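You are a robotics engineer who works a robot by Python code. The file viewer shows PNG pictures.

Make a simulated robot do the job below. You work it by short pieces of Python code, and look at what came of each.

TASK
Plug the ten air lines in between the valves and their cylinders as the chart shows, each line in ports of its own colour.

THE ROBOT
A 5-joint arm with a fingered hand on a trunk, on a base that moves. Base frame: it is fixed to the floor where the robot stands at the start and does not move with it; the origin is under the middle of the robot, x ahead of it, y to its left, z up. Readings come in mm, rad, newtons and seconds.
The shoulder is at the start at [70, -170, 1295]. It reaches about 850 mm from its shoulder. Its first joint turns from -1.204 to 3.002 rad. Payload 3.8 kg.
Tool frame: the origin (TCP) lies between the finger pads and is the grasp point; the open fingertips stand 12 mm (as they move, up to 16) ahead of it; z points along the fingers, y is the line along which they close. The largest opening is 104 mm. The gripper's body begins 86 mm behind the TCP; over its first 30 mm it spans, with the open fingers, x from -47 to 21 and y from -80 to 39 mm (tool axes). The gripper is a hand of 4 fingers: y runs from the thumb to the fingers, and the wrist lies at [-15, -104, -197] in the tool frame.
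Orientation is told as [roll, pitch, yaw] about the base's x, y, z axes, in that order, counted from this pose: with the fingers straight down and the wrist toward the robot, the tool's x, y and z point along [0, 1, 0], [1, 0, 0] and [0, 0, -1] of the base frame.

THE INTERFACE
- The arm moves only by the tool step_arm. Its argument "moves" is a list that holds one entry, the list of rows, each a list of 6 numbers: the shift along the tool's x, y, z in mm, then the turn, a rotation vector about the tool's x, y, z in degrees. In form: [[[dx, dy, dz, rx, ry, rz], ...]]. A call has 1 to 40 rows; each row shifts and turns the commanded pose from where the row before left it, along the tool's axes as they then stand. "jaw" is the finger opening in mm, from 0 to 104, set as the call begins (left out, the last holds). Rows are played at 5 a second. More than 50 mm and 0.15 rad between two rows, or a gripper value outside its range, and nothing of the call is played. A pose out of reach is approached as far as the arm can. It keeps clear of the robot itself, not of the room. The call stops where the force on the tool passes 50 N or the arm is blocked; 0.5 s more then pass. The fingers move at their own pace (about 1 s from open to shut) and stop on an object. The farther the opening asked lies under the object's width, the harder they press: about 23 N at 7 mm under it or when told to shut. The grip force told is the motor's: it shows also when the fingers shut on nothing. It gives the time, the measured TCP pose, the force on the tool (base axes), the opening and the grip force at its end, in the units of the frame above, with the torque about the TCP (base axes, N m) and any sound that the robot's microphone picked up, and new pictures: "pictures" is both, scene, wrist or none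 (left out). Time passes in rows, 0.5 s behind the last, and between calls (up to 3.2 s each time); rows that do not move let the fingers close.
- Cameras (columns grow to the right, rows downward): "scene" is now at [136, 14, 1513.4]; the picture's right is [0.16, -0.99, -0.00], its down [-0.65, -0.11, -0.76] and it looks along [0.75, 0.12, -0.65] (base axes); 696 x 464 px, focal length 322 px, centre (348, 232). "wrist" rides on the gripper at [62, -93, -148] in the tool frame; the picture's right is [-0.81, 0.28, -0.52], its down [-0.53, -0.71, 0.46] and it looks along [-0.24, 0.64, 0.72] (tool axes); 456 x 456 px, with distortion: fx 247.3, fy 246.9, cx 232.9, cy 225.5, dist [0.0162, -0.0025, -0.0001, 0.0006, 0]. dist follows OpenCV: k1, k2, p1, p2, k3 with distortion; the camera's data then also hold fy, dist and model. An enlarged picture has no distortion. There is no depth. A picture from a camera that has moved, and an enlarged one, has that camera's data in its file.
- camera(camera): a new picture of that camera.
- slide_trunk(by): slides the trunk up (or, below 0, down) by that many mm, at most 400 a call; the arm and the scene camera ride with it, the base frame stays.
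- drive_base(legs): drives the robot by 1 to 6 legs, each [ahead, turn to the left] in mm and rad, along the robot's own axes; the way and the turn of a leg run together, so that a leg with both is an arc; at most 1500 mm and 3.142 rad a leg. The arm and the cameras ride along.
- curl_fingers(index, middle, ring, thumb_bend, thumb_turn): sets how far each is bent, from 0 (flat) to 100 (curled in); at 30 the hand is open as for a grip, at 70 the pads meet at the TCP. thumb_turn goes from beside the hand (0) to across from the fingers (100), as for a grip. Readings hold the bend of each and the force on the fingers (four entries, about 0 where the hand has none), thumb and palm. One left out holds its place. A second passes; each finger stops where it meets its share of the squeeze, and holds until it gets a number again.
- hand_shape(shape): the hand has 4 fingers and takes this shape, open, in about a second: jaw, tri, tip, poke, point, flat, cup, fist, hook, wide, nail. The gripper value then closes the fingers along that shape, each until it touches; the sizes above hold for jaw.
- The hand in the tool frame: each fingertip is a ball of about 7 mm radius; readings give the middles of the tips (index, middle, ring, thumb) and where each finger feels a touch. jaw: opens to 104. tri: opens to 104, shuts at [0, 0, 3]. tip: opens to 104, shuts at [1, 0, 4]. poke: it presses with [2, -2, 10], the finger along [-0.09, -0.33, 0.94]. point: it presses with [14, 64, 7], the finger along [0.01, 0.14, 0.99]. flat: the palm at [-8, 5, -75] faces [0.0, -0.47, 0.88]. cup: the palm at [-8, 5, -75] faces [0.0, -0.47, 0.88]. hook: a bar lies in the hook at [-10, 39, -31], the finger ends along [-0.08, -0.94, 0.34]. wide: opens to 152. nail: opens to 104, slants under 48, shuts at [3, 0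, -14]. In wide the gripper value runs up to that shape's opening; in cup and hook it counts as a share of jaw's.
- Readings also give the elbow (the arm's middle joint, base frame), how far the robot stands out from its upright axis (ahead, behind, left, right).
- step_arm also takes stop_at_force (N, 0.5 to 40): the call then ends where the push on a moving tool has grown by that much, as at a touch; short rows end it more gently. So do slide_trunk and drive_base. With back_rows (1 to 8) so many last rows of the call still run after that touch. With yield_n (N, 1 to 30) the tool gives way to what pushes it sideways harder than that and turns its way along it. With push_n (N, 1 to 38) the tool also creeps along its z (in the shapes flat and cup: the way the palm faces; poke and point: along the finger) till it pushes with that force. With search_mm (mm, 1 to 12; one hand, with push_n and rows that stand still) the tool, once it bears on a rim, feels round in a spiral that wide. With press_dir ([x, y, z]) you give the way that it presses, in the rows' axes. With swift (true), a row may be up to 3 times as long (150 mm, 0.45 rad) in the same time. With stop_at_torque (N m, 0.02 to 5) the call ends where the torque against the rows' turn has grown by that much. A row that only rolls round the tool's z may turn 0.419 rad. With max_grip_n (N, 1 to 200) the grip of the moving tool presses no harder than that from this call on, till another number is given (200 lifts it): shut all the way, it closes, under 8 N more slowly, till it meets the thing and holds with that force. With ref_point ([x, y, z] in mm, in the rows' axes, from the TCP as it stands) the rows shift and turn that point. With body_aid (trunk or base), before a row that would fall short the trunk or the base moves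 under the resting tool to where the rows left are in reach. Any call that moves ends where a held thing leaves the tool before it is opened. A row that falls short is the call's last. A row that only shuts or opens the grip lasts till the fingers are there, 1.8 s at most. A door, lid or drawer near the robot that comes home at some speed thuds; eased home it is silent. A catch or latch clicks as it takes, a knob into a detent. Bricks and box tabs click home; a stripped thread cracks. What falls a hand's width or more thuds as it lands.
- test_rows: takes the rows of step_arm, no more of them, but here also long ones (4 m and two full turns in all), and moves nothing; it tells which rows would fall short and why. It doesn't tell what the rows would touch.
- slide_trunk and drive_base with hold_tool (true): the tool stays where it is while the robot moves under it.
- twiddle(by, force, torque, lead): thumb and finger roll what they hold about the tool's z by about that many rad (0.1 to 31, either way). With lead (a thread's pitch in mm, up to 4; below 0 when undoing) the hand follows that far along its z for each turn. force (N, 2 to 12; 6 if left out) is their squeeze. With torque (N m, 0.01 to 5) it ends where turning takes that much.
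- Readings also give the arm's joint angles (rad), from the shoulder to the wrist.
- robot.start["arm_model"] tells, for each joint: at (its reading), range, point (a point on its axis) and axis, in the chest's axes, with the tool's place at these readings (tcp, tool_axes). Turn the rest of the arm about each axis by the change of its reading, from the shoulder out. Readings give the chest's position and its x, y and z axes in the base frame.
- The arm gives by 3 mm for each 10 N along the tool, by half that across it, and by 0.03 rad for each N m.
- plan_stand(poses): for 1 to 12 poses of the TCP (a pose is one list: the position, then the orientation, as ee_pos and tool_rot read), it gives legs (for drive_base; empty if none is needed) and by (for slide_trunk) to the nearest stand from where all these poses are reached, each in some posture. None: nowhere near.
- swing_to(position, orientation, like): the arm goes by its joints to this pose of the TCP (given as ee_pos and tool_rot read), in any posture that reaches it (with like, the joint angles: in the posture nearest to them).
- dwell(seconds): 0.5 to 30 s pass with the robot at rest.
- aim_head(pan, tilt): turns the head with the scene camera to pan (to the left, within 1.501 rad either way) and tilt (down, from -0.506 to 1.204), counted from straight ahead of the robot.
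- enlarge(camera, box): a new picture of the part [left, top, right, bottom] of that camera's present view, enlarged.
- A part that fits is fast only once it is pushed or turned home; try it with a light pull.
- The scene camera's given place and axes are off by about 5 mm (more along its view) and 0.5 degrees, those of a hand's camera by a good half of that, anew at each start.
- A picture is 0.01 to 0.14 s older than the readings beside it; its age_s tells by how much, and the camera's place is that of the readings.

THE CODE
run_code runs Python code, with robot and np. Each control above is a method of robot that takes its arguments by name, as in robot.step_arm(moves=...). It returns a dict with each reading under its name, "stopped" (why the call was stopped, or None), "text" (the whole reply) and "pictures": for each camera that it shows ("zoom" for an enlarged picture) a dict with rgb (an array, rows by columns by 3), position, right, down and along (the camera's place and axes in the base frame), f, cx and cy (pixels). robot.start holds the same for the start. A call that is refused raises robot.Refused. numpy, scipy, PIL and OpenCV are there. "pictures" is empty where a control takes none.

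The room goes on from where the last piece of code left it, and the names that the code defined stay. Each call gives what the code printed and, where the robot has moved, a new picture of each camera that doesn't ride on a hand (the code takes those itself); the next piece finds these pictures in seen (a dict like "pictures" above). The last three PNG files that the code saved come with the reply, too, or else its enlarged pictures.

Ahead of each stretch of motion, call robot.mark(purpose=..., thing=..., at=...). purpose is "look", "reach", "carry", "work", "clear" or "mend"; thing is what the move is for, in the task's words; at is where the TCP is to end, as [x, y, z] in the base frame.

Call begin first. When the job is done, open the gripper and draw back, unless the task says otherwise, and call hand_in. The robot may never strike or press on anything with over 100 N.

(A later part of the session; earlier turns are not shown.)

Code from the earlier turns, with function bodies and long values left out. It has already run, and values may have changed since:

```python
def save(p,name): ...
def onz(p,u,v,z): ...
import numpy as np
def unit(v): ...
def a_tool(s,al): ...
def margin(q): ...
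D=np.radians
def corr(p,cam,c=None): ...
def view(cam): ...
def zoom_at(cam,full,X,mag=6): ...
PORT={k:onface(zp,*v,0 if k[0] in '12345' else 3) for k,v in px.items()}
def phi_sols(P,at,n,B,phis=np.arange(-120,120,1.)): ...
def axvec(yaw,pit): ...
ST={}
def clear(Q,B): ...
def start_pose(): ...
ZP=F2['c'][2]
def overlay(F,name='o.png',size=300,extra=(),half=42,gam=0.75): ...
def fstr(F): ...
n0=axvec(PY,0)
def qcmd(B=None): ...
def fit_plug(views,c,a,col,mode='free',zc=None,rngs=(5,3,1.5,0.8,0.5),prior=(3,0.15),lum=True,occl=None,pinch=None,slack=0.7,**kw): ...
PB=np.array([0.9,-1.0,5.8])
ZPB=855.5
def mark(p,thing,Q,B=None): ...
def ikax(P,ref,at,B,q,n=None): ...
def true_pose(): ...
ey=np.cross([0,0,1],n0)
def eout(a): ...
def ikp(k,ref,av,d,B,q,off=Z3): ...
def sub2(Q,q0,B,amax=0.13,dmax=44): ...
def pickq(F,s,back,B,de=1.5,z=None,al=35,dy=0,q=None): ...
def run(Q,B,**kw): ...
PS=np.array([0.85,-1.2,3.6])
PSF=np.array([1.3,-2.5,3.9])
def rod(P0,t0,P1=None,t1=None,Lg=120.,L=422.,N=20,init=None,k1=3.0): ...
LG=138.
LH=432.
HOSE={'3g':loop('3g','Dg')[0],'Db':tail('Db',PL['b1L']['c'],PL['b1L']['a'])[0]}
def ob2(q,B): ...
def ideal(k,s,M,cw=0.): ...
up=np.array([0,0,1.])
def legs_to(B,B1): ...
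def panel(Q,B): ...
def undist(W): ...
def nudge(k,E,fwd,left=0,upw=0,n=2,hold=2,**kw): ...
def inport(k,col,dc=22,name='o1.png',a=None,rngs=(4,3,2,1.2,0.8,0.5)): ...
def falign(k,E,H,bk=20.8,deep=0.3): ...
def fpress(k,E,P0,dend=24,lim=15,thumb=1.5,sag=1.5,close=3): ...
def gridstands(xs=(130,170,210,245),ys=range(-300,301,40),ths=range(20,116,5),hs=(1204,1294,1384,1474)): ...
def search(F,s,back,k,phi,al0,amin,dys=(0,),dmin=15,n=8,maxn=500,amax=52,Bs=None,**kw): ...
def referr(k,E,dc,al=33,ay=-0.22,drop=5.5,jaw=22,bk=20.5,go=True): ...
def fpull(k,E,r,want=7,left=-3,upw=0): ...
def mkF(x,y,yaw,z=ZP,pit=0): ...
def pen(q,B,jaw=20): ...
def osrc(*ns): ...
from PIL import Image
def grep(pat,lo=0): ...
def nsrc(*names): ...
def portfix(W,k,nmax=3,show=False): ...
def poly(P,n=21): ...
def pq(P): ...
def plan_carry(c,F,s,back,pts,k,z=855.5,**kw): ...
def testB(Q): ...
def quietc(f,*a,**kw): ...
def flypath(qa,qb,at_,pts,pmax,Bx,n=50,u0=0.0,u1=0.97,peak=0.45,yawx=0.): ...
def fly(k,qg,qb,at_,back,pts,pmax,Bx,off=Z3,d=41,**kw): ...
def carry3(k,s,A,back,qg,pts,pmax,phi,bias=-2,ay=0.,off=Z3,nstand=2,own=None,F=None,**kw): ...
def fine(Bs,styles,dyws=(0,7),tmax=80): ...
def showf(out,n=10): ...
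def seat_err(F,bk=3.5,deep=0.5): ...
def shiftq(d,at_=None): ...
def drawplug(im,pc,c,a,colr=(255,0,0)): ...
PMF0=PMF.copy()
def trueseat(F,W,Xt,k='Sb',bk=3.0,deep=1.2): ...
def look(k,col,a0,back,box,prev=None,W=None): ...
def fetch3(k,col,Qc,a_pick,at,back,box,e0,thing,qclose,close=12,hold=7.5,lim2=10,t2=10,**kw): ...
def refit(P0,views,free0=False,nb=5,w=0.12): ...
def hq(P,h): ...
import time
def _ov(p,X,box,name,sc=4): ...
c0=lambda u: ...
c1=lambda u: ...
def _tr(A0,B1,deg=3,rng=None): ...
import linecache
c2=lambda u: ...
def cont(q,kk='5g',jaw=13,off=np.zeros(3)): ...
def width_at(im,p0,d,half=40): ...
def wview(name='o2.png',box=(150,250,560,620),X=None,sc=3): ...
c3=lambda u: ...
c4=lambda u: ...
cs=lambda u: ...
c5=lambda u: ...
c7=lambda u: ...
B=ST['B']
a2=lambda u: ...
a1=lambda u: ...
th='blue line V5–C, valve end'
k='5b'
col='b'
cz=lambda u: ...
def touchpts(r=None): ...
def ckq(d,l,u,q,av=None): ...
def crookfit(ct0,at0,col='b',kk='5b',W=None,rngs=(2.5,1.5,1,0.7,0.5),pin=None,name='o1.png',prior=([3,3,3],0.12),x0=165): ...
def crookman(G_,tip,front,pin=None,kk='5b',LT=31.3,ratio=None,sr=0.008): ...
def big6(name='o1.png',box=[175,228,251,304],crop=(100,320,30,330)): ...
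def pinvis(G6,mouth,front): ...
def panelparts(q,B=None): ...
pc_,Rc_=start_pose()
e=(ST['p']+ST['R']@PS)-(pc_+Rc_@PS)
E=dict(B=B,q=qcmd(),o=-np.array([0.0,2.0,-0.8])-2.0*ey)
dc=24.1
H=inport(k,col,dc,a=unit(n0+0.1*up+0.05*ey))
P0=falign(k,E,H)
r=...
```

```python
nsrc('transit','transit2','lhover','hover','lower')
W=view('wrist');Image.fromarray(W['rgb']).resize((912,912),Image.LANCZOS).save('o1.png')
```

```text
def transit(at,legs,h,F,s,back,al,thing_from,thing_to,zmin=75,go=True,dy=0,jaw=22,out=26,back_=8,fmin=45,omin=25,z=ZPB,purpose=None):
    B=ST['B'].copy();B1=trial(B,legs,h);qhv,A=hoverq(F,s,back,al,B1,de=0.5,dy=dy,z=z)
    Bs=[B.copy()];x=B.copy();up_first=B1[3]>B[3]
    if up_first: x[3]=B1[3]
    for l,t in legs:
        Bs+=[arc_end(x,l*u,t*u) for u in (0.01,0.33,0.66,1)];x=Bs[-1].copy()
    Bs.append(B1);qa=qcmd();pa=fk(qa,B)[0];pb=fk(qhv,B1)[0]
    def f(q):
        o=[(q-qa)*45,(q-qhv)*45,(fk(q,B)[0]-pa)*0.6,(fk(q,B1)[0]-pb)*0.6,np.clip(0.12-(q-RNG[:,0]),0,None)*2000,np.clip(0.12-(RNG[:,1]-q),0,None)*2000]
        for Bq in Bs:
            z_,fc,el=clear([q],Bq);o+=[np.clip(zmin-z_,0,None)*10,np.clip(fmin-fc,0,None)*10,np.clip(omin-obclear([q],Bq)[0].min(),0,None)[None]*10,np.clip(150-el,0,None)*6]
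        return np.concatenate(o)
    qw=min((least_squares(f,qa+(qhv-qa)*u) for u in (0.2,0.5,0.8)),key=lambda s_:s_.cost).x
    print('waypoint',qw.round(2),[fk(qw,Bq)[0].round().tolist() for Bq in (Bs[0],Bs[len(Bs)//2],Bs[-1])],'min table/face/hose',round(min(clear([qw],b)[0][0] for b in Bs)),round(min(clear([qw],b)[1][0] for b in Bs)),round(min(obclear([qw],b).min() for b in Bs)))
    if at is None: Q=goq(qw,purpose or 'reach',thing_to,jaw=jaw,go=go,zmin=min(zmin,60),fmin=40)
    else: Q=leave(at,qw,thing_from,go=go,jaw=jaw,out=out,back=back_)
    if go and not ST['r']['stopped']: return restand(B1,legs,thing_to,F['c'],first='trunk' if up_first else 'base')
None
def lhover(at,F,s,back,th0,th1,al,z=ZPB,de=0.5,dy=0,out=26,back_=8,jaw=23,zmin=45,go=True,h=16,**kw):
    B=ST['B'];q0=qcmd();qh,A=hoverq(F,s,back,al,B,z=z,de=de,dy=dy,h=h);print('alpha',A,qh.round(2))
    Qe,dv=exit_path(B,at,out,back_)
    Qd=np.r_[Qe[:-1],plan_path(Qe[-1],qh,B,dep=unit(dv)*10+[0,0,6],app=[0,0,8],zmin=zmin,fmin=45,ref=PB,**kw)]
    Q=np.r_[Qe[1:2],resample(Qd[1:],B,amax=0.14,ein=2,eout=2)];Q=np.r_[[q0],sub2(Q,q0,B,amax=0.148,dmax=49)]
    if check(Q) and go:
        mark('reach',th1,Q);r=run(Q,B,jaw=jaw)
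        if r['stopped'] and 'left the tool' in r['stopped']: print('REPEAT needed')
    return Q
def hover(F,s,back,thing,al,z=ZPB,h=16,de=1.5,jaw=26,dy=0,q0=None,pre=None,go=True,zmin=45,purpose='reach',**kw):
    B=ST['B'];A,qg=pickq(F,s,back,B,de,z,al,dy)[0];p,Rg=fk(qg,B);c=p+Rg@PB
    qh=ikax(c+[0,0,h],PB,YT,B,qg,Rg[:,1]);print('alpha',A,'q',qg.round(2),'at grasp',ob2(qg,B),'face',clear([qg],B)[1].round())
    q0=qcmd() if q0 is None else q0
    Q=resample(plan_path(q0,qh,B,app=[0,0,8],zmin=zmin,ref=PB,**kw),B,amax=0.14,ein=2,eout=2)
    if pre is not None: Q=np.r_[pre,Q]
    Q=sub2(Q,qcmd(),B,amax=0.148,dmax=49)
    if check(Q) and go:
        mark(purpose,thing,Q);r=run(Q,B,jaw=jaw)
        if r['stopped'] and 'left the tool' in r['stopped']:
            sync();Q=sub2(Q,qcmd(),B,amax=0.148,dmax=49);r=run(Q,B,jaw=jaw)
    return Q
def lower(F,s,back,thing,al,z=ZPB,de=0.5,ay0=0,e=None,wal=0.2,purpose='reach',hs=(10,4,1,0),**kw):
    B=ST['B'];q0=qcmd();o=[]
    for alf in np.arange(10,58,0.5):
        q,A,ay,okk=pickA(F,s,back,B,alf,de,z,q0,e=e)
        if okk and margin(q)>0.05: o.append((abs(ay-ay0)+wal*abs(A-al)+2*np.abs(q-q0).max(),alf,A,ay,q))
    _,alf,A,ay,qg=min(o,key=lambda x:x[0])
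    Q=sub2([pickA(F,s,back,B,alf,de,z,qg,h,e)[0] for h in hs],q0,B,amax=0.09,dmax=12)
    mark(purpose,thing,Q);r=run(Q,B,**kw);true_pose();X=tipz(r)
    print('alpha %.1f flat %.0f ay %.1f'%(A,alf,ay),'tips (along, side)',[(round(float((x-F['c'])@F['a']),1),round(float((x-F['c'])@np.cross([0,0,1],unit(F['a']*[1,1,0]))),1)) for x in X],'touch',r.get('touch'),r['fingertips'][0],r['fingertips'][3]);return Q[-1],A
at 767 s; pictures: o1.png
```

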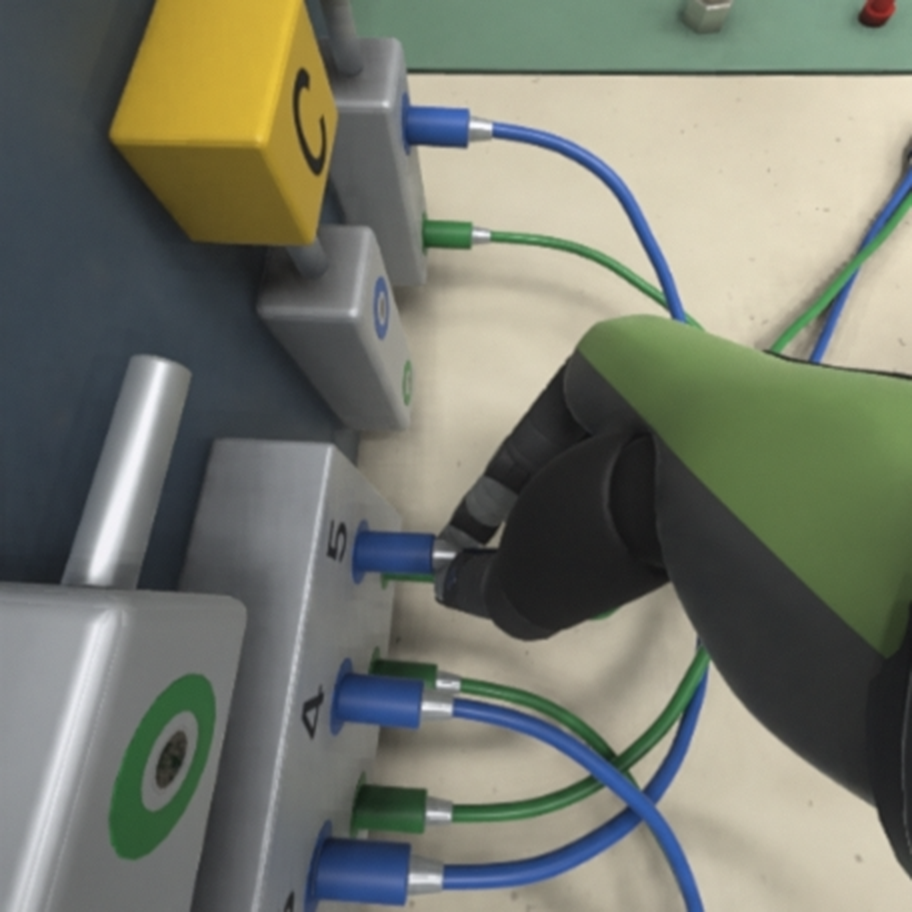

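```python
nsrc('search','scan2','gridstands','legs_to','simcarry','ideal','rodT','base_ok')
```

```text
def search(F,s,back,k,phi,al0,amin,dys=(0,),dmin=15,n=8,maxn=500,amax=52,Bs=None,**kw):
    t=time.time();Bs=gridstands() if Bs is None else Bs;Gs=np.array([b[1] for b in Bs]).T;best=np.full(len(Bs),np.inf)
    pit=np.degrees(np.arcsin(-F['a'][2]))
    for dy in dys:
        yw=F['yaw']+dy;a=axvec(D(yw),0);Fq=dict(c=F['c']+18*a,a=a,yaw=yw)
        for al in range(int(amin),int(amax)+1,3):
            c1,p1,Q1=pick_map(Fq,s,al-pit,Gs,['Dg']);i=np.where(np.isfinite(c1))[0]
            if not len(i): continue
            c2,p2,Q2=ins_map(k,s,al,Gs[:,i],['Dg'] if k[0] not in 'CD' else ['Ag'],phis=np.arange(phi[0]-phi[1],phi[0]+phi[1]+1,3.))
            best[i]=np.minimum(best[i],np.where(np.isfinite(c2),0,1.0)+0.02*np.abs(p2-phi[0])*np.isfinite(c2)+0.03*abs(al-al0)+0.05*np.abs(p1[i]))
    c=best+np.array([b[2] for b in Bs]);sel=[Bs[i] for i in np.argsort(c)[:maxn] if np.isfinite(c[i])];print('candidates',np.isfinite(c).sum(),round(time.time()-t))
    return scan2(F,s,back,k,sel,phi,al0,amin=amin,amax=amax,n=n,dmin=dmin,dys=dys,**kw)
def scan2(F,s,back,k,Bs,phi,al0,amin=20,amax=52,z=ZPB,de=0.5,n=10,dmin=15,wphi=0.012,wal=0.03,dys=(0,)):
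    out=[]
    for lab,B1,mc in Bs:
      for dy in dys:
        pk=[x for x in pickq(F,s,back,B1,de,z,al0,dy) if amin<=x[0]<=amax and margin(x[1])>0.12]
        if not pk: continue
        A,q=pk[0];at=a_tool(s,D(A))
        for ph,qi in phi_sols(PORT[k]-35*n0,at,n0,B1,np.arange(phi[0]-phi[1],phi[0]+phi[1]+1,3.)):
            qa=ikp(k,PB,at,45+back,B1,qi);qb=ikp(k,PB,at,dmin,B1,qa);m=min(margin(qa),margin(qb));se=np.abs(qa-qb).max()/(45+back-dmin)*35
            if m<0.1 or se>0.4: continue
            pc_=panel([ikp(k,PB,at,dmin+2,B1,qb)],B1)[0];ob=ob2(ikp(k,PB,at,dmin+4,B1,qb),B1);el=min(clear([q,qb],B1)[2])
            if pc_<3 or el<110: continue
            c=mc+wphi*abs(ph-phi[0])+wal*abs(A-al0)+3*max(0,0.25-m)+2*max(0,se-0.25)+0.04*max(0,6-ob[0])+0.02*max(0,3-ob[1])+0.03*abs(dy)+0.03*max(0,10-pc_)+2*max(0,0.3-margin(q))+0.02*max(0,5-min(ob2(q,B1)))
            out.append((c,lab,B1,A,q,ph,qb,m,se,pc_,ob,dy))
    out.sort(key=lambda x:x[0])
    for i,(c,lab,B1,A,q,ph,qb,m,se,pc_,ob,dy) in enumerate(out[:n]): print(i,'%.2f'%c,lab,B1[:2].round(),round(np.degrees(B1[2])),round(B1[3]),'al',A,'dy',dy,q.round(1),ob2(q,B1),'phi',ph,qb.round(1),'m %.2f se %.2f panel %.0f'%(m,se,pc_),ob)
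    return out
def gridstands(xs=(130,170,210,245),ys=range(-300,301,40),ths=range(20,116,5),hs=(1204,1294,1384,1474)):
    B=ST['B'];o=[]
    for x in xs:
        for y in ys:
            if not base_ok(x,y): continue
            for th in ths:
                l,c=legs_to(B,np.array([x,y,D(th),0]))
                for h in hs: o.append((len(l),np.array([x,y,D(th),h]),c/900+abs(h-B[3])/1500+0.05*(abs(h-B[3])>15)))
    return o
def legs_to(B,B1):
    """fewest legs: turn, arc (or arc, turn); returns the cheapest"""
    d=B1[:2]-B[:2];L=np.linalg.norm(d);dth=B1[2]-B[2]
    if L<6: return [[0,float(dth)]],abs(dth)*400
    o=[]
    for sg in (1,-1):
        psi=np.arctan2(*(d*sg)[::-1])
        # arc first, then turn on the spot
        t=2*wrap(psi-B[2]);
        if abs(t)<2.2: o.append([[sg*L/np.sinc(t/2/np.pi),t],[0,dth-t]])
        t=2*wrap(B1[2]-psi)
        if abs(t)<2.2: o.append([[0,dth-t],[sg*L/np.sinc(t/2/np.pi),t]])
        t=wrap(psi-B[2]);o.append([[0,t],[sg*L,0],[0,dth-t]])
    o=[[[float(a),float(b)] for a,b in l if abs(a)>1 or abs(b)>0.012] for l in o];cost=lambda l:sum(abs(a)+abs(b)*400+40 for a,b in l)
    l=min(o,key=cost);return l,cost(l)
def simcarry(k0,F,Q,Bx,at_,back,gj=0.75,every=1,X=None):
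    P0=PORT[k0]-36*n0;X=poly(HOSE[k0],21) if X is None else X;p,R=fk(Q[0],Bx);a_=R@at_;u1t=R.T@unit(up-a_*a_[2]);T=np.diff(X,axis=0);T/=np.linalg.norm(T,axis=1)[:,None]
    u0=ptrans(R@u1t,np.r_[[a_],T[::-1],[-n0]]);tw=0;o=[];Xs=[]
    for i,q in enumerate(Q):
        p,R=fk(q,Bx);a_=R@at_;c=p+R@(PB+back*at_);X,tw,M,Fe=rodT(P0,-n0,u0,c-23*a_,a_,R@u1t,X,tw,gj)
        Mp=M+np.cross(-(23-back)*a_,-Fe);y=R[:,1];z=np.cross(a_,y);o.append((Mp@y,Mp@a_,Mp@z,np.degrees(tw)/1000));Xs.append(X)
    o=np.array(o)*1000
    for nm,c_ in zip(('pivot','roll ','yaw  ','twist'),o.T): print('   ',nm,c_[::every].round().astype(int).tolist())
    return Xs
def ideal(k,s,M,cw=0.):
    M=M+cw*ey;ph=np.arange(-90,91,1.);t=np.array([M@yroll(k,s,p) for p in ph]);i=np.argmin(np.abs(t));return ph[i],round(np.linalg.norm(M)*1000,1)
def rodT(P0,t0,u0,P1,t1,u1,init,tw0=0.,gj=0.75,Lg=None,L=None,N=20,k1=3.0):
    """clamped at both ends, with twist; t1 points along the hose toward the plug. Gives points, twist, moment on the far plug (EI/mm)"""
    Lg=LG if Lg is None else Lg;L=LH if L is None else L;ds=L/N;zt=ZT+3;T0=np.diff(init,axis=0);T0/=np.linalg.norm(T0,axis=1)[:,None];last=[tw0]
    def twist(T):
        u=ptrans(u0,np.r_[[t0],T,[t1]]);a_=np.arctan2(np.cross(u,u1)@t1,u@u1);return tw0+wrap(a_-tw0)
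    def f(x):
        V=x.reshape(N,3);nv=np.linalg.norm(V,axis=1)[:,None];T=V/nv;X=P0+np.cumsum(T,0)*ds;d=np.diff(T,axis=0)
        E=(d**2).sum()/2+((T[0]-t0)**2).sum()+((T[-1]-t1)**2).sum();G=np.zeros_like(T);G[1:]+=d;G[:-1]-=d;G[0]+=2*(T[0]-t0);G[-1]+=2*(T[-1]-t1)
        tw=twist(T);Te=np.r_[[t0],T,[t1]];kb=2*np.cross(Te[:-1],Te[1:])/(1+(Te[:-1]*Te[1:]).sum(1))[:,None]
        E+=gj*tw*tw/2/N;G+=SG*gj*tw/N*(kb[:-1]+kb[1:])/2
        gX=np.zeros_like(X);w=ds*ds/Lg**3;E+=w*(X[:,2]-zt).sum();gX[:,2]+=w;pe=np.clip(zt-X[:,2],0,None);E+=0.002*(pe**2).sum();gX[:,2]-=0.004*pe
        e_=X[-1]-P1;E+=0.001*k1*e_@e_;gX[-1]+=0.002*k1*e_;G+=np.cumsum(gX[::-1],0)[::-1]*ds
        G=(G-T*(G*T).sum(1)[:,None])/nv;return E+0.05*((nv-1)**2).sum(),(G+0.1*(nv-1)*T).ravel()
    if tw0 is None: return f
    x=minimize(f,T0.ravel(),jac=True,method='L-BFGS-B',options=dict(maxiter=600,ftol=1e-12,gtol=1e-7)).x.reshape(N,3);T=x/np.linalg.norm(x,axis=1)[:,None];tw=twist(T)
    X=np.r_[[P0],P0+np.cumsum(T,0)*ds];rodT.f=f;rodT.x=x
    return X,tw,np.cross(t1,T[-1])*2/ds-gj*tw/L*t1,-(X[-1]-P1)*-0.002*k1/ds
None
at 767 s; pictures: none, as the robot has not moved
```

```python
nsrc('leave','exit_path','restand','obstacles','ob2');
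for n_ in ('leave','exit_path','restand','obstacles'):
    try: osrc(n_)
    except Exception as ex: print(n_,ex)
U=undist(W);pU=corr(U,'wrist');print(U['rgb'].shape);Image.fromarray(U['rgb'][100:400,450:684]).resize((936,1200),Image.BICUBIC).save('o1.png')
```

```text
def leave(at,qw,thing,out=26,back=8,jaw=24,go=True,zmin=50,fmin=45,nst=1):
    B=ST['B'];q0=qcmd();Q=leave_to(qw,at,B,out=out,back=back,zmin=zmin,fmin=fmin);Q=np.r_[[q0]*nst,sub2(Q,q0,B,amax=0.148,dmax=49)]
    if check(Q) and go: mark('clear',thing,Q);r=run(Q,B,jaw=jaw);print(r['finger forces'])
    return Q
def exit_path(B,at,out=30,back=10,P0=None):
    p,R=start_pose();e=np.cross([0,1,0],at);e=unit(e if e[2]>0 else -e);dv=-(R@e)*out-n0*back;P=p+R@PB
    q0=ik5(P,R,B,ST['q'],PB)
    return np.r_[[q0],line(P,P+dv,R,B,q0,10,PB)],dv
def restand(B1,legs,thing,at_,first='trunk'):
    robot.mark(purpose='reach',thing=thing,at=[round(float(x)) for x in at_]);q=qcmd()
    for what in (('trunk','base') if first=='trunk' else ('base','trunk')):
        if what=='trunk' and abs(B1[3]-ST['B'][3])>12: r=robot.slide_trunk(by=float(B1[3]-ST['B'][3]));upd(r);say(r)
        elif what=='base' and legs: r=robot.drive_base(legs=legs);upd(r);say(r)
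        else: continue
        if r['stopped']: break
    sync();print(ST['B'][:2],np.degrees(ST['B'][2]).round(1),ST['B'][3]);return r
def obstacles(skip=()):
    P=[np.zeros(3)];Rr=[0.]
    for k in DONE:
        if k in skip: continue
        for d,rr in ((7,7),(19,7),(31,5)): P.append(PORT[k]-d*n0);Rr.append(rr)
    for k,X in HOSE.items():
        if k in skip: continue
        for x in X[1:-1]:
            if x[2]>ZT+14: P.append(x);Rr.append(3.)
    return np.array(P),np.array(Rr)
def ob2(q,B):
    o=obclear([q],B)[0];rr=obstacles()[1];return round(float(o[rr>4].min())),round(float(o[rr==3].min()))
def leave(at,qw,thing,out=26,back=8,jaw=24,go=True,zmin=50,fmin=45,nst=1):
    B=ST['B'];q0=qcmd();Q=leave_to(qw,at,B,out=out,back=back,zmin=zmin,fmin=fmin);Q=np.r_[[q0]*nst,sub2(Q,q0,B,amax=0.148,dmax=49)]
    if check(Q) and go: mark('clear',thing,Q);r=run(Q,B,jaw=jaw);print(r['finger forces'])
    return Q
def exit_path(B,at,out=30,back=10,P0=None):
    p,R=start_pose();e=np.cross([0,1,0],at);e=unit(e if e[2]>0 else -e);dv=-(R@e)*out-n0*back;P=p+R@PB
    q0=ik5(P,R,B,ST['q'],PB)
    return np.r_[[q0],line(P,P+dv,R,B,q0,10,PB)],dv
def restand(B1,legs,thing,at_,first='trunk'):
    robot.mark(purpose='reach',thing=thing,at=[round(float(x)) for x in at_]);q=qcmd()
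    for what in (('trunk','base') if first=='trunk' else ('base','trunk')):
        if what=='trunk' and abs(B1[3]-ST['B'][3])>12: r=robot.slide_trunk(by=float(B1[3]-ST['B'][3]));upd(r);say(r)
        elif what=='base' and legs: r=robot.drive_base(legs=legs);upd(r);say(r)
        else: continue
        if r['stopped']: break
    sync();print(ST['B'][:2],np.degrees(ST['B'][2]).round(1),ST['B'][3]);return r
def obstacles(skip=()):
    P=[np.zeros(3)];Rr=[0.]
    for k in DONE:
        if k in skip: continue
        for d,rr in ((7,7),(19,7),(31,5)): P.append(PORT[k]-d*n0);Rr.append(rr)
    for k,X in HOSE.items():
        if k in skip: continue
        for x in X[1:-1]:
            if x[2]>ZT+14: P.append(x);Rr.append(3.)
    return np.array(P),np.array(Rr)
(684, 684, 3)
at 767 s; pictures: o1.png
```

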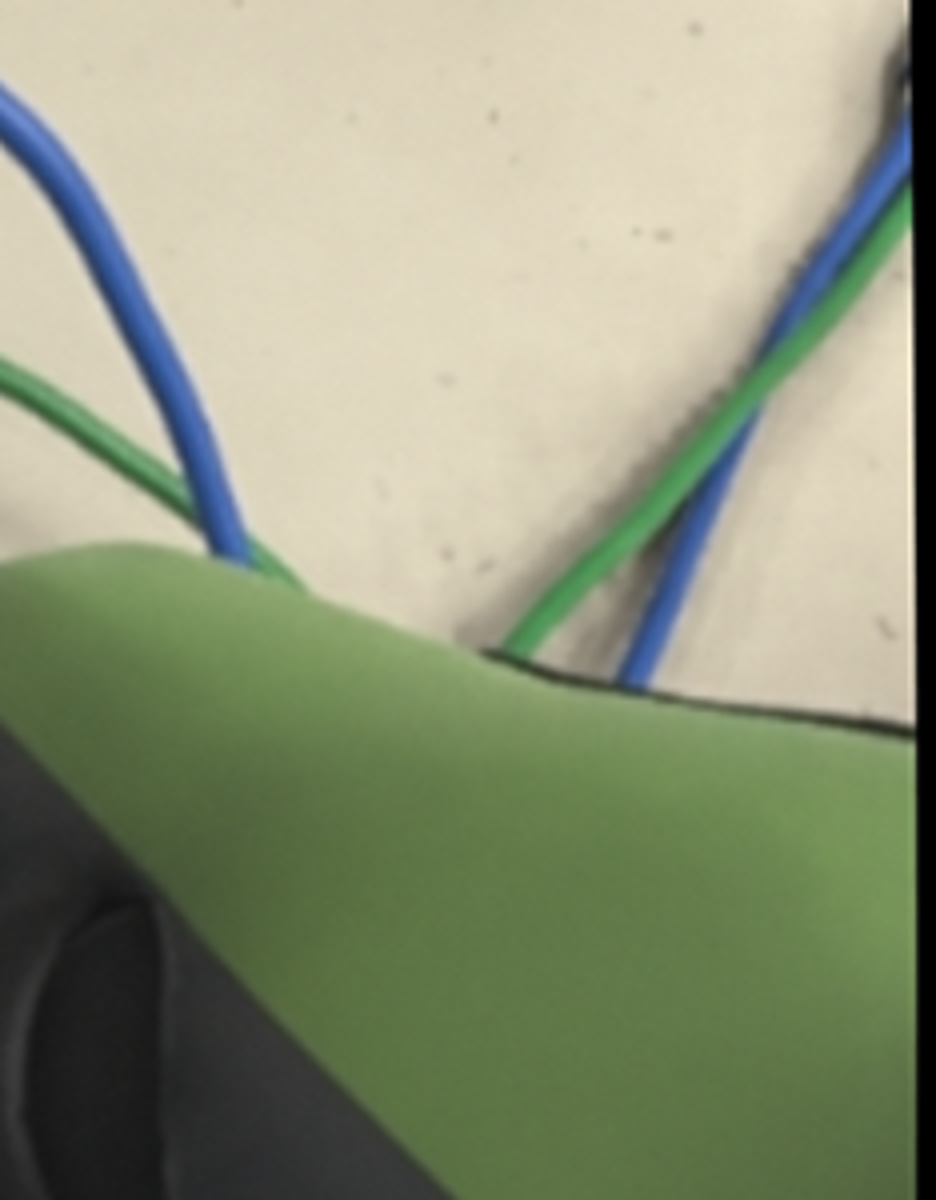

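```python
cU=lambda u:np.array(u)/4+[450,100]-0.5
print('green',[onz(pU,*cU(u),856).round().tolist() for u in ((515,650),(760,385),(910,210))]);print('blue',[onz(pU,*cU(u),853.5).round().tolist() for u in ((635,680),(760,370),(910,130),(905,60))])
B=ST['B'];HOSE['5b']=poly([(922,16,954),(895,14,952),(865,8,942),(835,-8,922),(810,-40,900),(785,-90,880),(750,-160,860),(700,-260,854)])
q0=qcmd();p,R=start_pose();dv=-(R@eout(E['av']));P0_=p+R@PS
qa=ikax(P0_+14*dv+1*n0,PS,E['av'],B,q0);qb=ikax(P0_+32*dv-8*n0,PS,E['av'],B,qa);qc=ikax(np.array([870,-5,1020.]),PS,E['av'],B,qb,axvec(D(-8),D(0)))
Q=sub2([q0,qa,qb,qc],q0,B,amax=0.14,dmax=40);print(len(Q),qc.round(2),panel(Q,B).round(),[pen(q,B,22) for q in Q],testB(Q))
mark('clear',th,Q);r=run(Q,B,jaw=23);W=true_pose();U=undist(W);pU=corr(U,'wrist');Image.fromarray(U['rgb']).resize((1026,1026),Image.BICUBIC).save('o1.png')
```

```text
green [[758.0, -140.0, 856.0], [704.0, -210.0, 856.0], [668.0, -260.0, 856.0]]
blue [[734.0, -137.0, 854.0], [702.0, -216.0, 854.0], [663.0, -286.0, 854.0], [661.0, -307.0, 854.0]]
5 [ 0.28  0.55  1.39 -1.74  2.73] [24. 23. 32. 53. 74.] [{'5b': 3, 'pl': 2}, {'5b': 9, 'pl': 6}, {}, {}, {}] every row is in reach
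  t 769.3 F [-0.8 -0.5  0.2] w 23.4 g 0.0 stop None heard None
at 769 s; pictures: scene, o1.png
```

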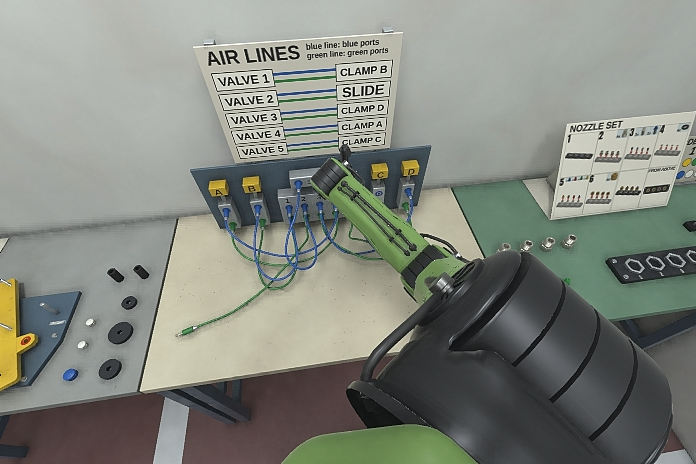

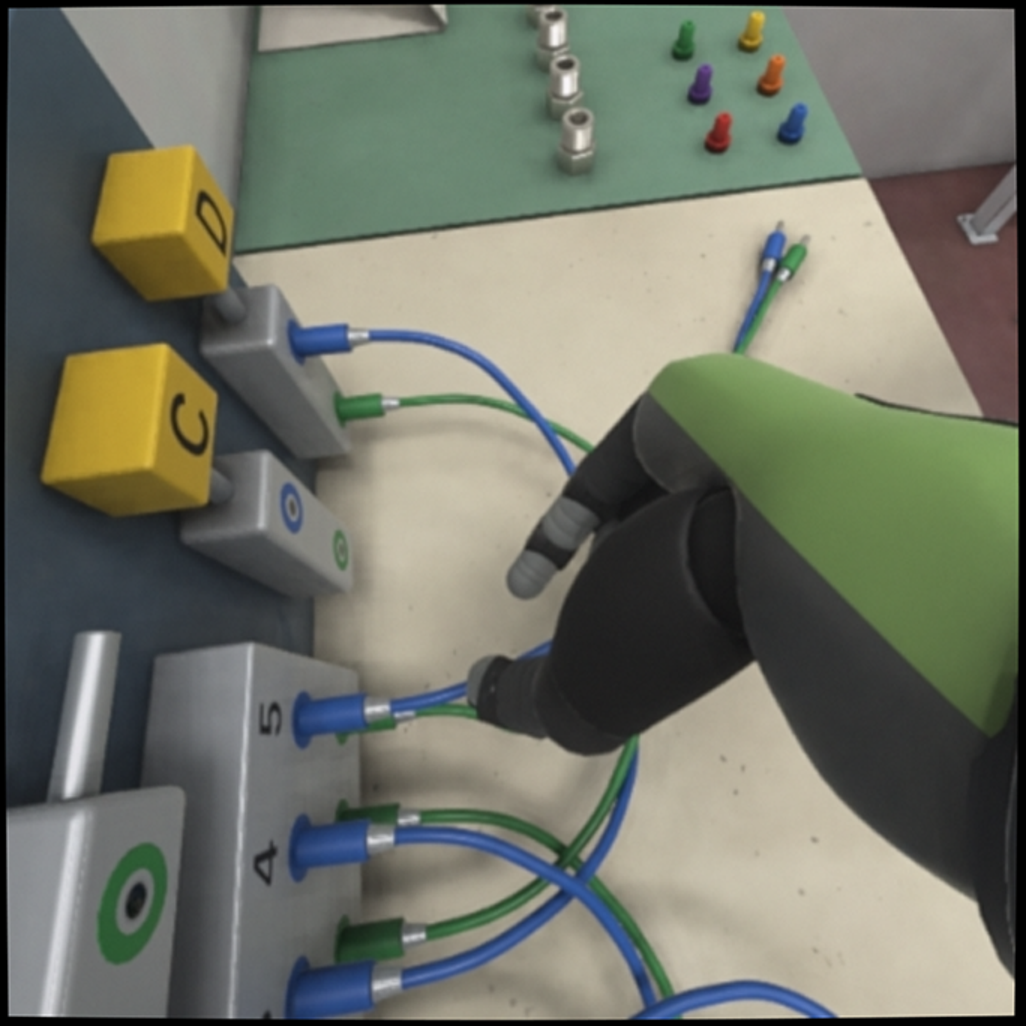

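```python
v,n=portfix(W,'Cb',show=True);pU=dict(pU);pU['position']=np.array(pU['position'])-v;FS={}
for nm,col_,u,u2 in (('g','g',(793,262),(806,238)),('b','b',(773,247),(781,223))):
    X=onz(pU,*(np.array(u)/1.5-0.5),ZP);X2=onz(pU,*(np.array(u2)/1.5-0.5),ZP);a_=unit(X2-X);z=zoom_at('wrist',W,X+v,6);z['position']=np.array(z['position'])-v
    G_=fit_plug([('wrist',z)],X,a_,col_,rngs=(6,4,2.5,1.5,1,0.7,0.5),prior=([6,6,3],0.3),mode='table',zc=ZP,wz=1.5,wp=10);print(nm,fstr(G_));overlay(G_,'o%d.png'%(1+(nm=='b')),400);FS[nm]=G_
sd=np.cross(up,FS['g']['a']);d=FS['b']['c']-FS['g']['c'];print('blue rel. green: along %.1f left %.1f'%(d@FS['g']['a'],d@sd))
```

```text
portfix [ 1.1 -0.2 -0.6] [('Cb', [0.8, 0.3, 0.2]), ('Sg', [0.6, -0.5, 0.3])]
g c [ 643.2 -291.7  858.1] yaw -127.2 pit -0.0 n [139] med [0.07]
b c [ 654.6 -304.1  858.5] yaw -114.5 pit 0.6 n [142] med [0.09]
blue rel. green: along 3.1 left 16.6
at 769 s; pictures: o1.png, o2.png
```

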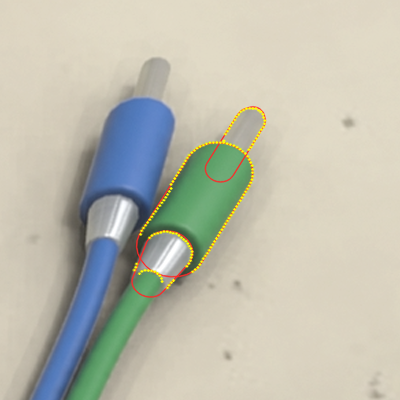

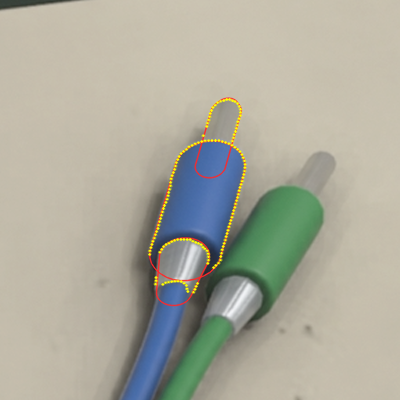

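```python
ks=sorted([int(x[4:]) for x in linecache.cache if x.startswith('code') and x[4:].isdigit()]);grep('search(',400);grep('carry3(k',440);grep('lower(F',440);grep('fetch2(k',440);print(LG,LH,ZPB)
HOSE['5g']=poly([(922,16,907),(900,15,907),(882,20,905),(866,26,903),(856,15,906),(853,-7,907),(835,-50,895),(790,-105,875),(758,-140,860),(704,-210,858),(657,-273,857)],21)
HOSE['5b']=poly([(922,16,954),(895,12,952),(865,3,942),(835,-15,922),(800,-50,895),(765,-95,870),(734,-137,856),(702,-216,854),(664,-283,857)],21)
print([round(np.linalg.norm(np.diff(HOSE[k_],axis=0),axis=1).sum()) for k_ in ('5g','5b')])
for kk,k0 in (('Cg','5g'),('Cb','5b')):
    P,M=rod(PORT[kk]-36*n0,-n0,PORT[k0]-36*n0,n0,LG,LH);print(kk,ideal(kk,-1,M),(M*1000).round(1),P[::4].round().tolist())
```

```text
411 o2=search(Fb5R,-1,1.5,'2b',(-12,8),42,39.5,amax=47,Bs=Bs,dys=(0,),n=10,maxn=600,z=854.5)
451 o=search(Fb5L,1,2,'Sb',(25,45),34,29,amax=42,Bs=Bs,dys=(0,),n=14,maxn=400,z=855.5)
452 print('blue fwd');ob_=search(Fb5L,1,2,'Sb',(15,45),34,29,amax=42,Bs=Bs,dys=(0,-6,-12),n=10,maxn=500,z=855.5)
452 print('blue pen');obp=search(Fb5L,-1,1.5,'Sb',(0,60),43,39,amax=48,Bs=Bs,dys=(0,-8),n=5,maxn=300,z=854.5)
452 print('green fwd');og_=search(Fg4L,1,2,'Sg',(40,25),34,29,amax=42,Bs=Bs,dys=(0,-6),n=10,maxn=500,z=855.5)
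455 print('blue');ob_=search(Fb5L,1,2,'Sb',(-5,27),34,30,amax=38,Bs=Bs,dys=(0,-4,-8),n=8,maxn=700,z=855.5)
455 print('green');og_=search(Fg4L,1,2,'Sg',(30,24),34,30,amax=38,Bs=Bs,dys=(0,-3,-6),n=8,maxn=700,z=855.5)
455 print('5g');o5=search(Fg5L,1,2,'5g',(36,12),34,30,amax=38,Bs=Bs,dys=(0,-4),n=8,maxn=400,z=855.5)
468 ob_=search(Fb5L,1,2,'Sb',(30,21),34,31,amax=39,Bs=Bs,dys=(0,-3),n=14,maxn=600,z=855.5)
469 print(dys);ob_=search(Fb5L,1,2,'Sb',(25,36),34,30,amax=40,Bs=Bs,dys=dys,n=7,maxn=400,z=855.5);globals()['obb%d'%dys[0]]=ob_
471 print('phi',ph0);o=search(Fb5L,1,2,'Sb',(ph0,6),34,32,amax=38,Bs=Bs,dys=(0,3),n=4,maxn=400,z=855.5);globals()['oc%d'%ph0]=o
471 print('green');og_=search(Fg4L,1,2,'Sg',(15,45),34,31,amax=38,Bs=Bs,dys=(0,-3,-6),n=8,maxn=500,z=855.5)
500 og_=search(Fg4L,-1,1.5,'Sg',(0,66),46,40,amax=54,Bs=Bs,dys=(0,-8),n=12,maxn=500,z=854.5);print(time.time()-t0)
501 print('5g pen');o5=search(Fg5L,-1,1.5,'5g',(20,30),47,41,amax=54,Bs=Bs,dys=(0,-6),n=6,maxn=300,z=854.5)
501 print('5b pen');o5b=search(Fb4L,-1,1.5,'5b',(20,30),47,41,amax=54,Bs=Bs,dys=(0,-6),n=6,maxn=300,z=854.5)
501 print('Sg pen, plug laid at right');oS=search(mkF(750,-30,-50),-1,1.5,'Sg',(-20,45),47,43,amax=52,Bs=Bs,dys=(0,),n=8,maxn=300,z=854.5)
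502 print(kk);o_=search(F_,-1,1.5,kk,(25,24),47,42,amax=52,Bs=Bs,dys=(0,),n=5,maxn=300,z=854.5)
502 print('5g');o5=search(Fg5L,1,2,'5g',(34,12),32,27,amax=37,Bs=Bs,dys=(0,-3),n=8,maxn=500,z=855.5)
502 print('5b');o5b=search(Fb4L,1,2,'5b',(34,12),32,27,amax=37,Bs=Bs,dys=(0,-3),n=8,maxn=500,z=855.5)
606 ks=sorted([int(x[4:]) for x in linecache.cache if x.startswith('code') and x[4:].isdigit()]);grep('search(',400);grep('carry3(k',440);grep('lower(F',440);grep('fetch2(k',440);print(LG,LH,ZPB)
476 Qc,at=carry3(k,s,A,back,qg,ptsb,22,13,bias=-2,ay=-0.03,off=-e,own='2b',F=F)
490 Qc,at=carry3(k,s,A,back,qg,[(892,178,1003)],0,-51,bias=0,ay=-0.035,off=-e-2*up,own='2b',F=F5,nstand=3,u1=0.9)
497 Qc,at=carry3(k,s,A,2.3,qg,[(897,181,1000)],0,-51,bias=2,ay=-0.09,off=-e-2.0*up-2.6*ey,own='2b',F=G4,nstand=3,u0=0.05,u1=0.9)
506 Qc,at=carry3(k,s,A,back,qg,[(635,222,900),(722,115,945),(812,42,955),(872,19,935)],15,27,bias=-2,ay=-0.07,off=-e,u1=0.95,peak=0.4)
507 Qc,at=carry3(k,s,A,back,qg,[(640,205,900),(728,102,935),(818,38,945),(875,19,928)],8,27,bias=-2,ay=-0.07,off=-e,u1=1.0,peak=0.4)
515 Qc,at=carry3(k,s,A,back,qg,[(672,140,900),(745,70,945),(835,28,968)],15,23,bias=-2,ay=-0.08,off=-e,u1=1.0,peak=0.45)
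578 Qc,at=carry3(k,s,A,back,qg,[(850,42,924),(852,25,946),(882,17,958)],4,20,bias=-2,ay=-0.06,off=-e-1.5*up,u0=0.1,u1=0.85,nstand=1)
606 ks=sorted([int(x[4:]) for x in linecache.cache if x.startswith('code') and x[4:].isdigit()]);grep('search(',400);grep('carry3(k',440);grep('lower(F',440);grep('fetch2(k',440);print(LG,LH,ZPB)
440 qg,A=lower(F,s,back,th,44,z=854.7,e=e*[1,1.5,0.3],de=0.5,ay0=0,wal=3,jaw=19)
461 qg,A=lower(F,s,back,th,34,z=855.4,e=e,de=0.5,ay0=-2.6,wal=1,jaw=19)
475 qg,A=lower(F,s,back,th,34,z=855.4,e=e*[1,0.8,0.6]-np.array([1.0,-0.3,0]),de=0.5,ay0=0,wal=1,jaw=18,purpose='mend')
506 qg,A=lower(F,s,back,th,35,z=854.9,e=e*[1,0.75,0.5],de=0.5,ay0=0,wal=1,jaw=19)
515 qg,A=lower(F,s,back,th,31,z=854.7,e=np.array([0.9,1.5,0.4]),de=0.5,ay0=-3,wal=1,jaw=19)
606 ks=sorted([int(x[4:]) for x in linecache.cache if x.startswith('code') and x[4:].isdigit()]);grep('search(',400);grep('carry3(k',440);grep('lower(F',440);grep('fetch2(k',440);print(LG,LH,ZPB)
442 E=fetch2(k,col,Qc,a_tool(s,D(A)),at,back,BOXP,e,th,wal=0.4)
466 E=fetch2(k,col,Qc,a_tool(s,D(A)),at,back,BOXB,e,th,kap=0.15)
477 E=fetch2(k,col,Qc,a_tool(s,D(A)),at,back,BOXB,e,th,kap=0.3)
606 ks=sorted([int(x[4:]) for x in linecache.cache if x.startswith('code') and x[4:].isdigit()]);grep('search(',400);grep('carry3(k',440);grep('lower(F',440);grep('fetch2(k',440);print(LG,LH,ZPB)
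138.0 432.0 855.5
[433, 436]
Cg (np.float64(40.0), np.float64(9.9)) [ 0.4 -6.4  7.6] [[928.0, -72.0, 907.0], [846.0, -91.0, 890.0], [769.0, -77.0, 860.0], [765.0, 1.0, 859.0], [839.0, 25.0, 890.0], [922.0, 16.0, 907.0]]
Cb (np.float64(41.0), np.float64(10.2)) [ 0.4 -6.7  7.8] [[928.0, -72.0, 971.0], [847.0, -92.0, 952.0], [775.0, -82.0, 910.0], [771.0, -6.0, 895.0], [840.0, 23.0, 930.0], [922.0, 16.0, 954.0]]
at 769 s; pictures: none, as the robot has not moved
```

```python
Fg,Fb=FS['g'],FS['b'];Fg['c'][2]=ZP;Fb['c'][2]=ZP
Bs=gridstands(xs=(90,130,170,210,245),ys=range(-420,61,40),ths=range(30,121,4),hs=(1204,1294,1384,1474));t0=time.time()
print('Cg');oCg=search(Fg,-1,1.5,'Cg',(35,27),46,41,amax=53,Bs=Bs,dys=(0,6),n=10,maxn=400,z=854.5);print(time.time()-t0)
print('Cb');oCb=search(mkF(662,-312,-105),-1,1.5,'Cb',(35,27),46,41,amax=53,Bs=Bs,dys=(0,),n=8,maxn=300,z=854.5)
```

```text
Cg
candidates 374 2
0 1.91 3 [245. -60.] 62 1474 al 44.8 dy 0 [-0.6  0.5  1.4 -1.6  1.6] (235, 92) phi 17.0 [-0.2  0.8  0.6  0.8  0. ] m 0.33 se 0.38 panel 9 (37, 3)
21.790152072906494
Cb
candidates 621 1
0 1.59 3 [ 130. -260.] 70 1384 al 43.4 dy 0 [-0.4  0.7  1.6 -1.8  1.3] (236, 143) phi 32.0 [-0.   1.   0.7  0.5  0.3] m 0.71 se 0.35 panel 10 (28, 18)
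1 1.66 2 [  90. -260.] 74 1384 al 52.4 dy 0 [-0.3  0.7  1.4 -1.8  1.2] (231, 131) phi 20.0 [0.  1.  0.6 0.4 0.2] m 0.59 se 0.37 panel 9 (36, 28)
2 2.00 3 [ 130. -260.] 70 1384 al 43.4 dy 0 [-0.4  0.7  1.6 -1.8  1.3] (236, 143) phi 41.0 [0.1 0.9 0.4 0.8 0.3] m 0.14 se 0.38 panel 9 (31, 25)
at 769 s; pictures: none, as the robot has not moved
```

```python
Bs=gridstands(xs=(90,110,130,150,170,210,245),ys=range(-380,-19,30),ths=range(50,101,3),hs=(1294,1340,1384,1430,1474));t0=time.time()
print('as it lies');oCg=search(Fg,-1,1.5,'Cg',(35,27),46,41,amax=53,Bs=Bs,dys=(8,16),n=6,maxn=300,z=854.5)
print('combed');oCg2=search(mkF(668,-305,-110),-1,1.5,'Cg',(35,27),46,41,amax=53,Bs=Bs,dys=(0,),n=8,maxn=400,z=854.5)
print('combed more');oCg3=search(mkF(695,-312,-95),-1,1.5,'Cg',(35,27),46,41,amax=53,Bs=Bs,dys=(0,),n=8,maxn=400,z=854.5);print(time.time()-t0)
```

```text
as it lies
candidates 1358 1
combed
candidates 1325 1
combed more
candidates 2089 1
29.47447943687439
at 769 s; pictures: none, as the robot has not moved
```

```python
def inslist(k,s,A,B1,phis=np.arange(-20,66,3.),dmin=15,back=1.5):
    at=a_tool(s,D(A));o=[]
    for ph,qi in phi_sols(PORT[k]-35*n0,at,n0,B1,phis):
        qa=ikp(k,PB,at,45+back,B1,qi);qb=ikp(k,PB,at,dmin,B1,qa);m=min(margin(qa),margin(qb));se=np.abs(qa-qb).max()/(45+back-dmin)*35
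        o.append((float(ph),qb.round(2).tolist(),'m %.2f se %.2f panel %.0f'%(m,se,panel([ikp(k,PB,at,dmin+2,B1,qb)],B1)[0]),ob2(ikp(k,PB,at,dmin+4,B1,qb),B1),round(clear([qb],B1)[0][0])))
    return o
Fc=mkF(668,-305,-110)
for x,y,t_,h in ((130,-260,70,1384),(170,-260,70,1384),(170,-200,68,1384),(210,-200,68,1384),(130,-260,70,1340),(170,-260,74,1340),(210,-140,66,1430),(245,-140,66,1474),(245,-200,70,1430)):
    B1=np.array([x,y,D(t_),h]);pk=[(a_,q_.round(2).tolist()) for a_,q_ in pickq(Fc,-1,1.5,B1,0.5,854.5,46,0)];print((x,y,t_,h),pk,inslist('Cg',-1,46,B1))
```

```text
(130, -260, 70, 1384) [(np.float64(45.7), [-0.3, 0.7, 1.51, -1.89, 1.26])] []
(170, -260, 70, 1384) [(np.float64(42.9), [-0.4, 0.67, 1.67, -1.94, 1.35])] [(19.0, [0.06, 0.82, 0.51, 0.75, 0.17], 'm 0.48 se 0.67 panel 9', (27, -16), 40)]
(170, -200, 68, 1384) [(np.float64(48.4), [-0.47, 0.7, 1.64, -1.91, 1.31])] [(13.0, [-0.17, 0.92, 0.77, 0.55, 0.18], 'm 0.74 se 0.52 panel 9', (37, 5), 43)]
(210, -200, 68, 1384) [(np.float64(43.5), [-0.58, 0.67, 1.8, -1.92, 1.44])] [(1.0, [-0.43, 1.04, 1.26, 0.02, 0.17], 'm 0.63 se 0.24 panel 9', (44, 24), 48)]
(130, -260, 70, 1340) [] []
(170, -260, 74, 1340) [] [(1.0, [-0.44, 1.17, 1.18, 0.02, 0.36], 'm 0.58 se 0.24 panel 9', (44, 23), 48)]
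(210, -140, 66, 1430) [(np.float64(34.9), [-0.74, 0.68, 1.72, -1.58, 1.6])] [(1.0, [-0.35, 0.92, 0.99, 0.32, 0.06], 'm 0.66 se 0.38 panel 9', (43, 20), 47)]
(245, -140, 66, 1474) [] [(1.0, [-0.33, 0.81, 0.97, 0.31, -0.07], 'm 0.70 se 0.40 panel 9', (44, 22), 48)]
(245, -200, 70, 1430) [] [(-5.0, [-0.44, 0.94, 1.29, -0.1, 0.04], 'm 0.65 se 0.22 panel 9', (44, 32), 49)]
at 769 s; pictures: none, as the robot has not moved
```

```python
Bs=gridstands(xs=(130,150,170,190,210,245),ys=range(-320,-19,30),ths=range(50,91,3),hs=(1340,1384,1430,1474));t0=time.time()
print('as it lies');oCg=search(Fg,-1,1.5,'Cg',(25,36),46,41,amax=53,Bs=Bs,dys=(0,8),n=8,maxn=700,z=854.5)
print('combed');oCg2=search(mkF(668,-305,-110),-1,1.5,'Cg',(25,36),46,41,amax=53,Bs=Bs,dys=(0,),n=8,maxn=900,z=854.5);print(time.time()-t0)
```

```text
as it lies
candidates 748 1
0 1.71 3 [ 190. -140.] 71 1474 al 48.6 dy 8 [-0.5  0.5  1.3 -1.7  1.5] (235, 108) phi 1.0 [-0.2  0.8  0.7  0.3 -0.1] m 0.67 se 0.33 panel 10 (47, 20)
1 1.72 3 [ 190. -140.] 68 1474 al 52.9 dy 0 [-0.3  0.5  1.1 -1.8  1.4] (228, 77) phi -2.0 [-0.2  0.8  0.7  0.3 -0.2] m 0.71 se 0.31 panel 10 (47, 19)
2 1.76 3 [ 190. -200.] 74 1474 al 47.3 dy 8 [-0.4  0.5  1.3 -1.8  1.5] (236, 110) phi 7.0 [-0.1  0.8  0.6  0.4 -0. ] m 0.60 se 0.35 panel 9 (46, 20)
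3 1.80 3 [210. -80.] 68 1474 al 46.7 dy 8 [-0.6  0.6  1.4 -1.6  1.5] (236, 111) phi -5.0 [-0.4  0.9  0.9  0.3 -0.1] m 0.63 se 0.29 panel 9 (44, 21)
4 1.80 3 [ 190. -200.] 71 1474 al 51.4 dy 0 [-0.2  0.5  1.1 -1.8  1.4] (229, 79) phi 4.0 [-0.1  0.8  0.7  0.3 -0.2] m 0.64 se 0.33 panel 9 (43, 13)
5 1.82 3 [ 170. -110.] 65 1430 al 51.4 dy 8 [-0.5  0.6  1.4 -1.8  1.4] (233, 104) phi 10.0 [-0.2  0.9  0.8  0.4 -0.1] m 0.75 se 0.32 panel 10 (41, 9)
6 1.88 3 [210. -80.] 59 1430 al 49.7 dy 0 [-0.5  0.6  1.5 -1.8  1.4] (230, 82) phi 10.0 [-0.3  0.9  1.   0.4 -0.1] m 0.71 se 0.29 panel 10 (38, 3)
7 1.92 3 [210. -80.] 59 1430 al 49.7 dy 0 [-0.5  0.6  1.5 -1.8  1.4] (230, 82) phi 28.0 [-0.1  0.8  0.6  0.8  0. ] m 0.27 se 0.39 panel 9 (38, 3)
combed
candidates 973 1
0 1.38 3 [190. -80.] 65 1430 al 46.0 dy 0 [-0.7  0.7  1.5 -1.6  1.4] (223, 118) phi 1.0 [-0.4  1.   0.9  0.3  0.1] m 0.60 se 0.27 panel 9 (37, 3)
1 1.41 3 [ 190. -140.] 74 1474 al 44.6 dy 0 [-0.6  0.6  1.3 -1.5  1.5] (224, 121) phi 4.0 [-0.3  0.9  0.7  0.4  0. ] m 0.63 se 0.34 panel 9 (44, 19)
2 1.42 3 [170. -50.] 65 1430 al 51.2 dy 0 [-0.7  0.7  1.4 -1.5  1.4] (220, 111) phi -5.0 [-0.4  1.   0.9  0.2 -0.1] m 0.61 se 0.27 panel 9 (41, 29)
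3 1.44 3 [ 190. -200.] 77 1474 al 44.8 dy 0 [-0.5  0.6  1.3 -1.6  1.5] (224, 120) phi 4.0 [-0.2  0.8  0.6  0.4  0. ] m 0.60 se 0.35 panel 10 (43, 17)
4 1.47 3 [190. -50.] 71 1474 al 46.3 dy 0 [-0.7  0.6  1.3 -1.4  1.5] (223, 118) phi -8.0 [-0.4  0.9  0.7  0.3 -0. ] m 0.57 se 0.32 panel 9 (42, 32)
5 1.51 3 [ 170. -110.] 74 1474 al 50.2 dy 0 [-0.6  0.6  1.2 -1.5  1.4] (221, 112) phi -8.0 [-0.3  0.9  0.6  0.3 -0.1] m 0.59 se 0.34 panel 9 (42, 31)
6 1.56 3 [ 190. -200.] 71 1430 al 42.3 dy 0 [-0.5  0.6  1.6 -1.7  1.5] (226, 125) phi 16.0 [-0.2  0.9  0.8  0.4  0.2] m 0.74 se 0.33 panel 9 (32, 2)
7 1.57 3 [ 210. -230.] 80 1474 al 45.3 dy 0 [-0.5  0.5  1.4 -1.7  1.5] (224, 120) phi -8.0 [-0.3  0.9  0.8  0.1  0. ] m 0.71 se 0.31 panel 9 (43, 33)
54.59212565422058
at 769 s; pictures: none, as the robot has not moved
```

```python
Bs=gridstands(xs=(150,170,190,210,230),ys=range(-170,-19,25),ths=range(50,72,2),hs=(1384,1410,1440,1474));t0=time.time()
oCg=search(Fg,-1,1.5,'Cg',(22,15),47,43,amax=52,Bs=Bs,dys=(0,5),n=10,maxn=900,z=854.5);print(time.time()-t0)
for o in oCg[:4]: print(np.round(legs_to(ST['B'],o[2])[0],2).tolist())
```

```text
candidates 787 1
0 1.55 3 [230. -95.] 64 1474 al 46.6 dy 0 [-0.5  0.5  1.4 -1.7  1.5] (233, 88) phi 19.0 [-0.2  0.8  0.6  0.8 -0. ] m 0.25 se 0.38 panel 9 (42, 14)
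1 1.69 3 [ 230. -170.] 68 1474 al 43.8 dy 0 [-0.4  0.5  1.4 -1.8  1.6] (236, 94) phi 13.0 [-0.2  0.8  0.8  0.4  0. ] m 0.77 se 0.32 panel 9 (36, 4)
2 1.74 3 [ 210. -120.] 68 1474 al 46.5 dy 5 [-0.5  0.5  1.4 -1.7  1.5] (235, 102) phi 16.0 [-0.1  0.8  0.5  0.7 -0. ] m 0.19 se 0.39 panel 10 (44, 16)
3 1.75 3 [ 190. -145.] 66 1440 al 48.2 dy 5 [-0.4  0.6  1.4 -1.8  1.4] (234, 99) phi 13.0 [-0.2  0.8  0.8  0.4 -0. ] m 0.77 se 0.32 panel 10 (43, 13)
4 1.78 3 [ 210. -120.] 64 1440 al 45.2 dy 5 [-0.5  0.6  1.5 -1.8  1.5] (236, 105) phi 13.0 [-0.3  0.9  0.9  0.4  0.1] m 0.70 se 0.31 panel 9 (37, 6)
5 1.81 3 [210. -45.] 60 1440 al 48.4 dy 5 [-0.6  0.6  1.5 -1.7  1.4] (234, 99) phi 16.0 [-0.2  0.8  0.6  0.8  0. ] m 0.33 se 0.39 panel 10 (46, 19)
6 1.82 3 [ 210. -120.] 62 1440 al 47.7 dy 0 [-0.4  0.6  1.5 -1.9  1.4] (232, 86) phi 25.0 [-0.1  0.8  0.6  0.8  0. ] m 0.27 se 0.39 panel 10 (40, 9)
7 1.86 3 [190. -95.] 60 1410 al 49.3 dy 5 [-0.5  0.6  1.6 -1.9  1.4] (233, 97) phi 13.0 [-0.3  0.9  0.9  0.4  0. ] m 0.72 se 0.30 panel 9 (42, 12)
8 1.86 3 [210. -70.] 66 1474 al 49.1 dy 5 [-0.5  0.6  1.3 -1.6  1.5] (233, 98) phi 13.0 [-0.2  0.8  0.4  0.8 -0.1] m 0.17 se 0.34 panel 9 (46, 21)
9 1.87 3 [ 210. -120.] 64 1440 al 45.2 dy 5 [-0.5  0.6  1.5 -1.8  1.5] (236, 105) phi 25.0 [-0.1  0.8  0.6  0.8  0.1] m 0.25 se 0.38 panel 9 (37, 6)
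37.44777774810791
[[0.0, 1.21], [-152.25, 0.0], [0.0, -0.83]]
[[0.0, 1.09], [-223.74, 0.0], [0.0, -0.64]]
[[0.0, 1.05], [-170.48, 0.0], [0.0, -0.59]]
[[0.0, 0.92], [-192.34, 0.0], [0.0, -0.5]]
at 769 s; pictures: none, as the robot has not moved
```

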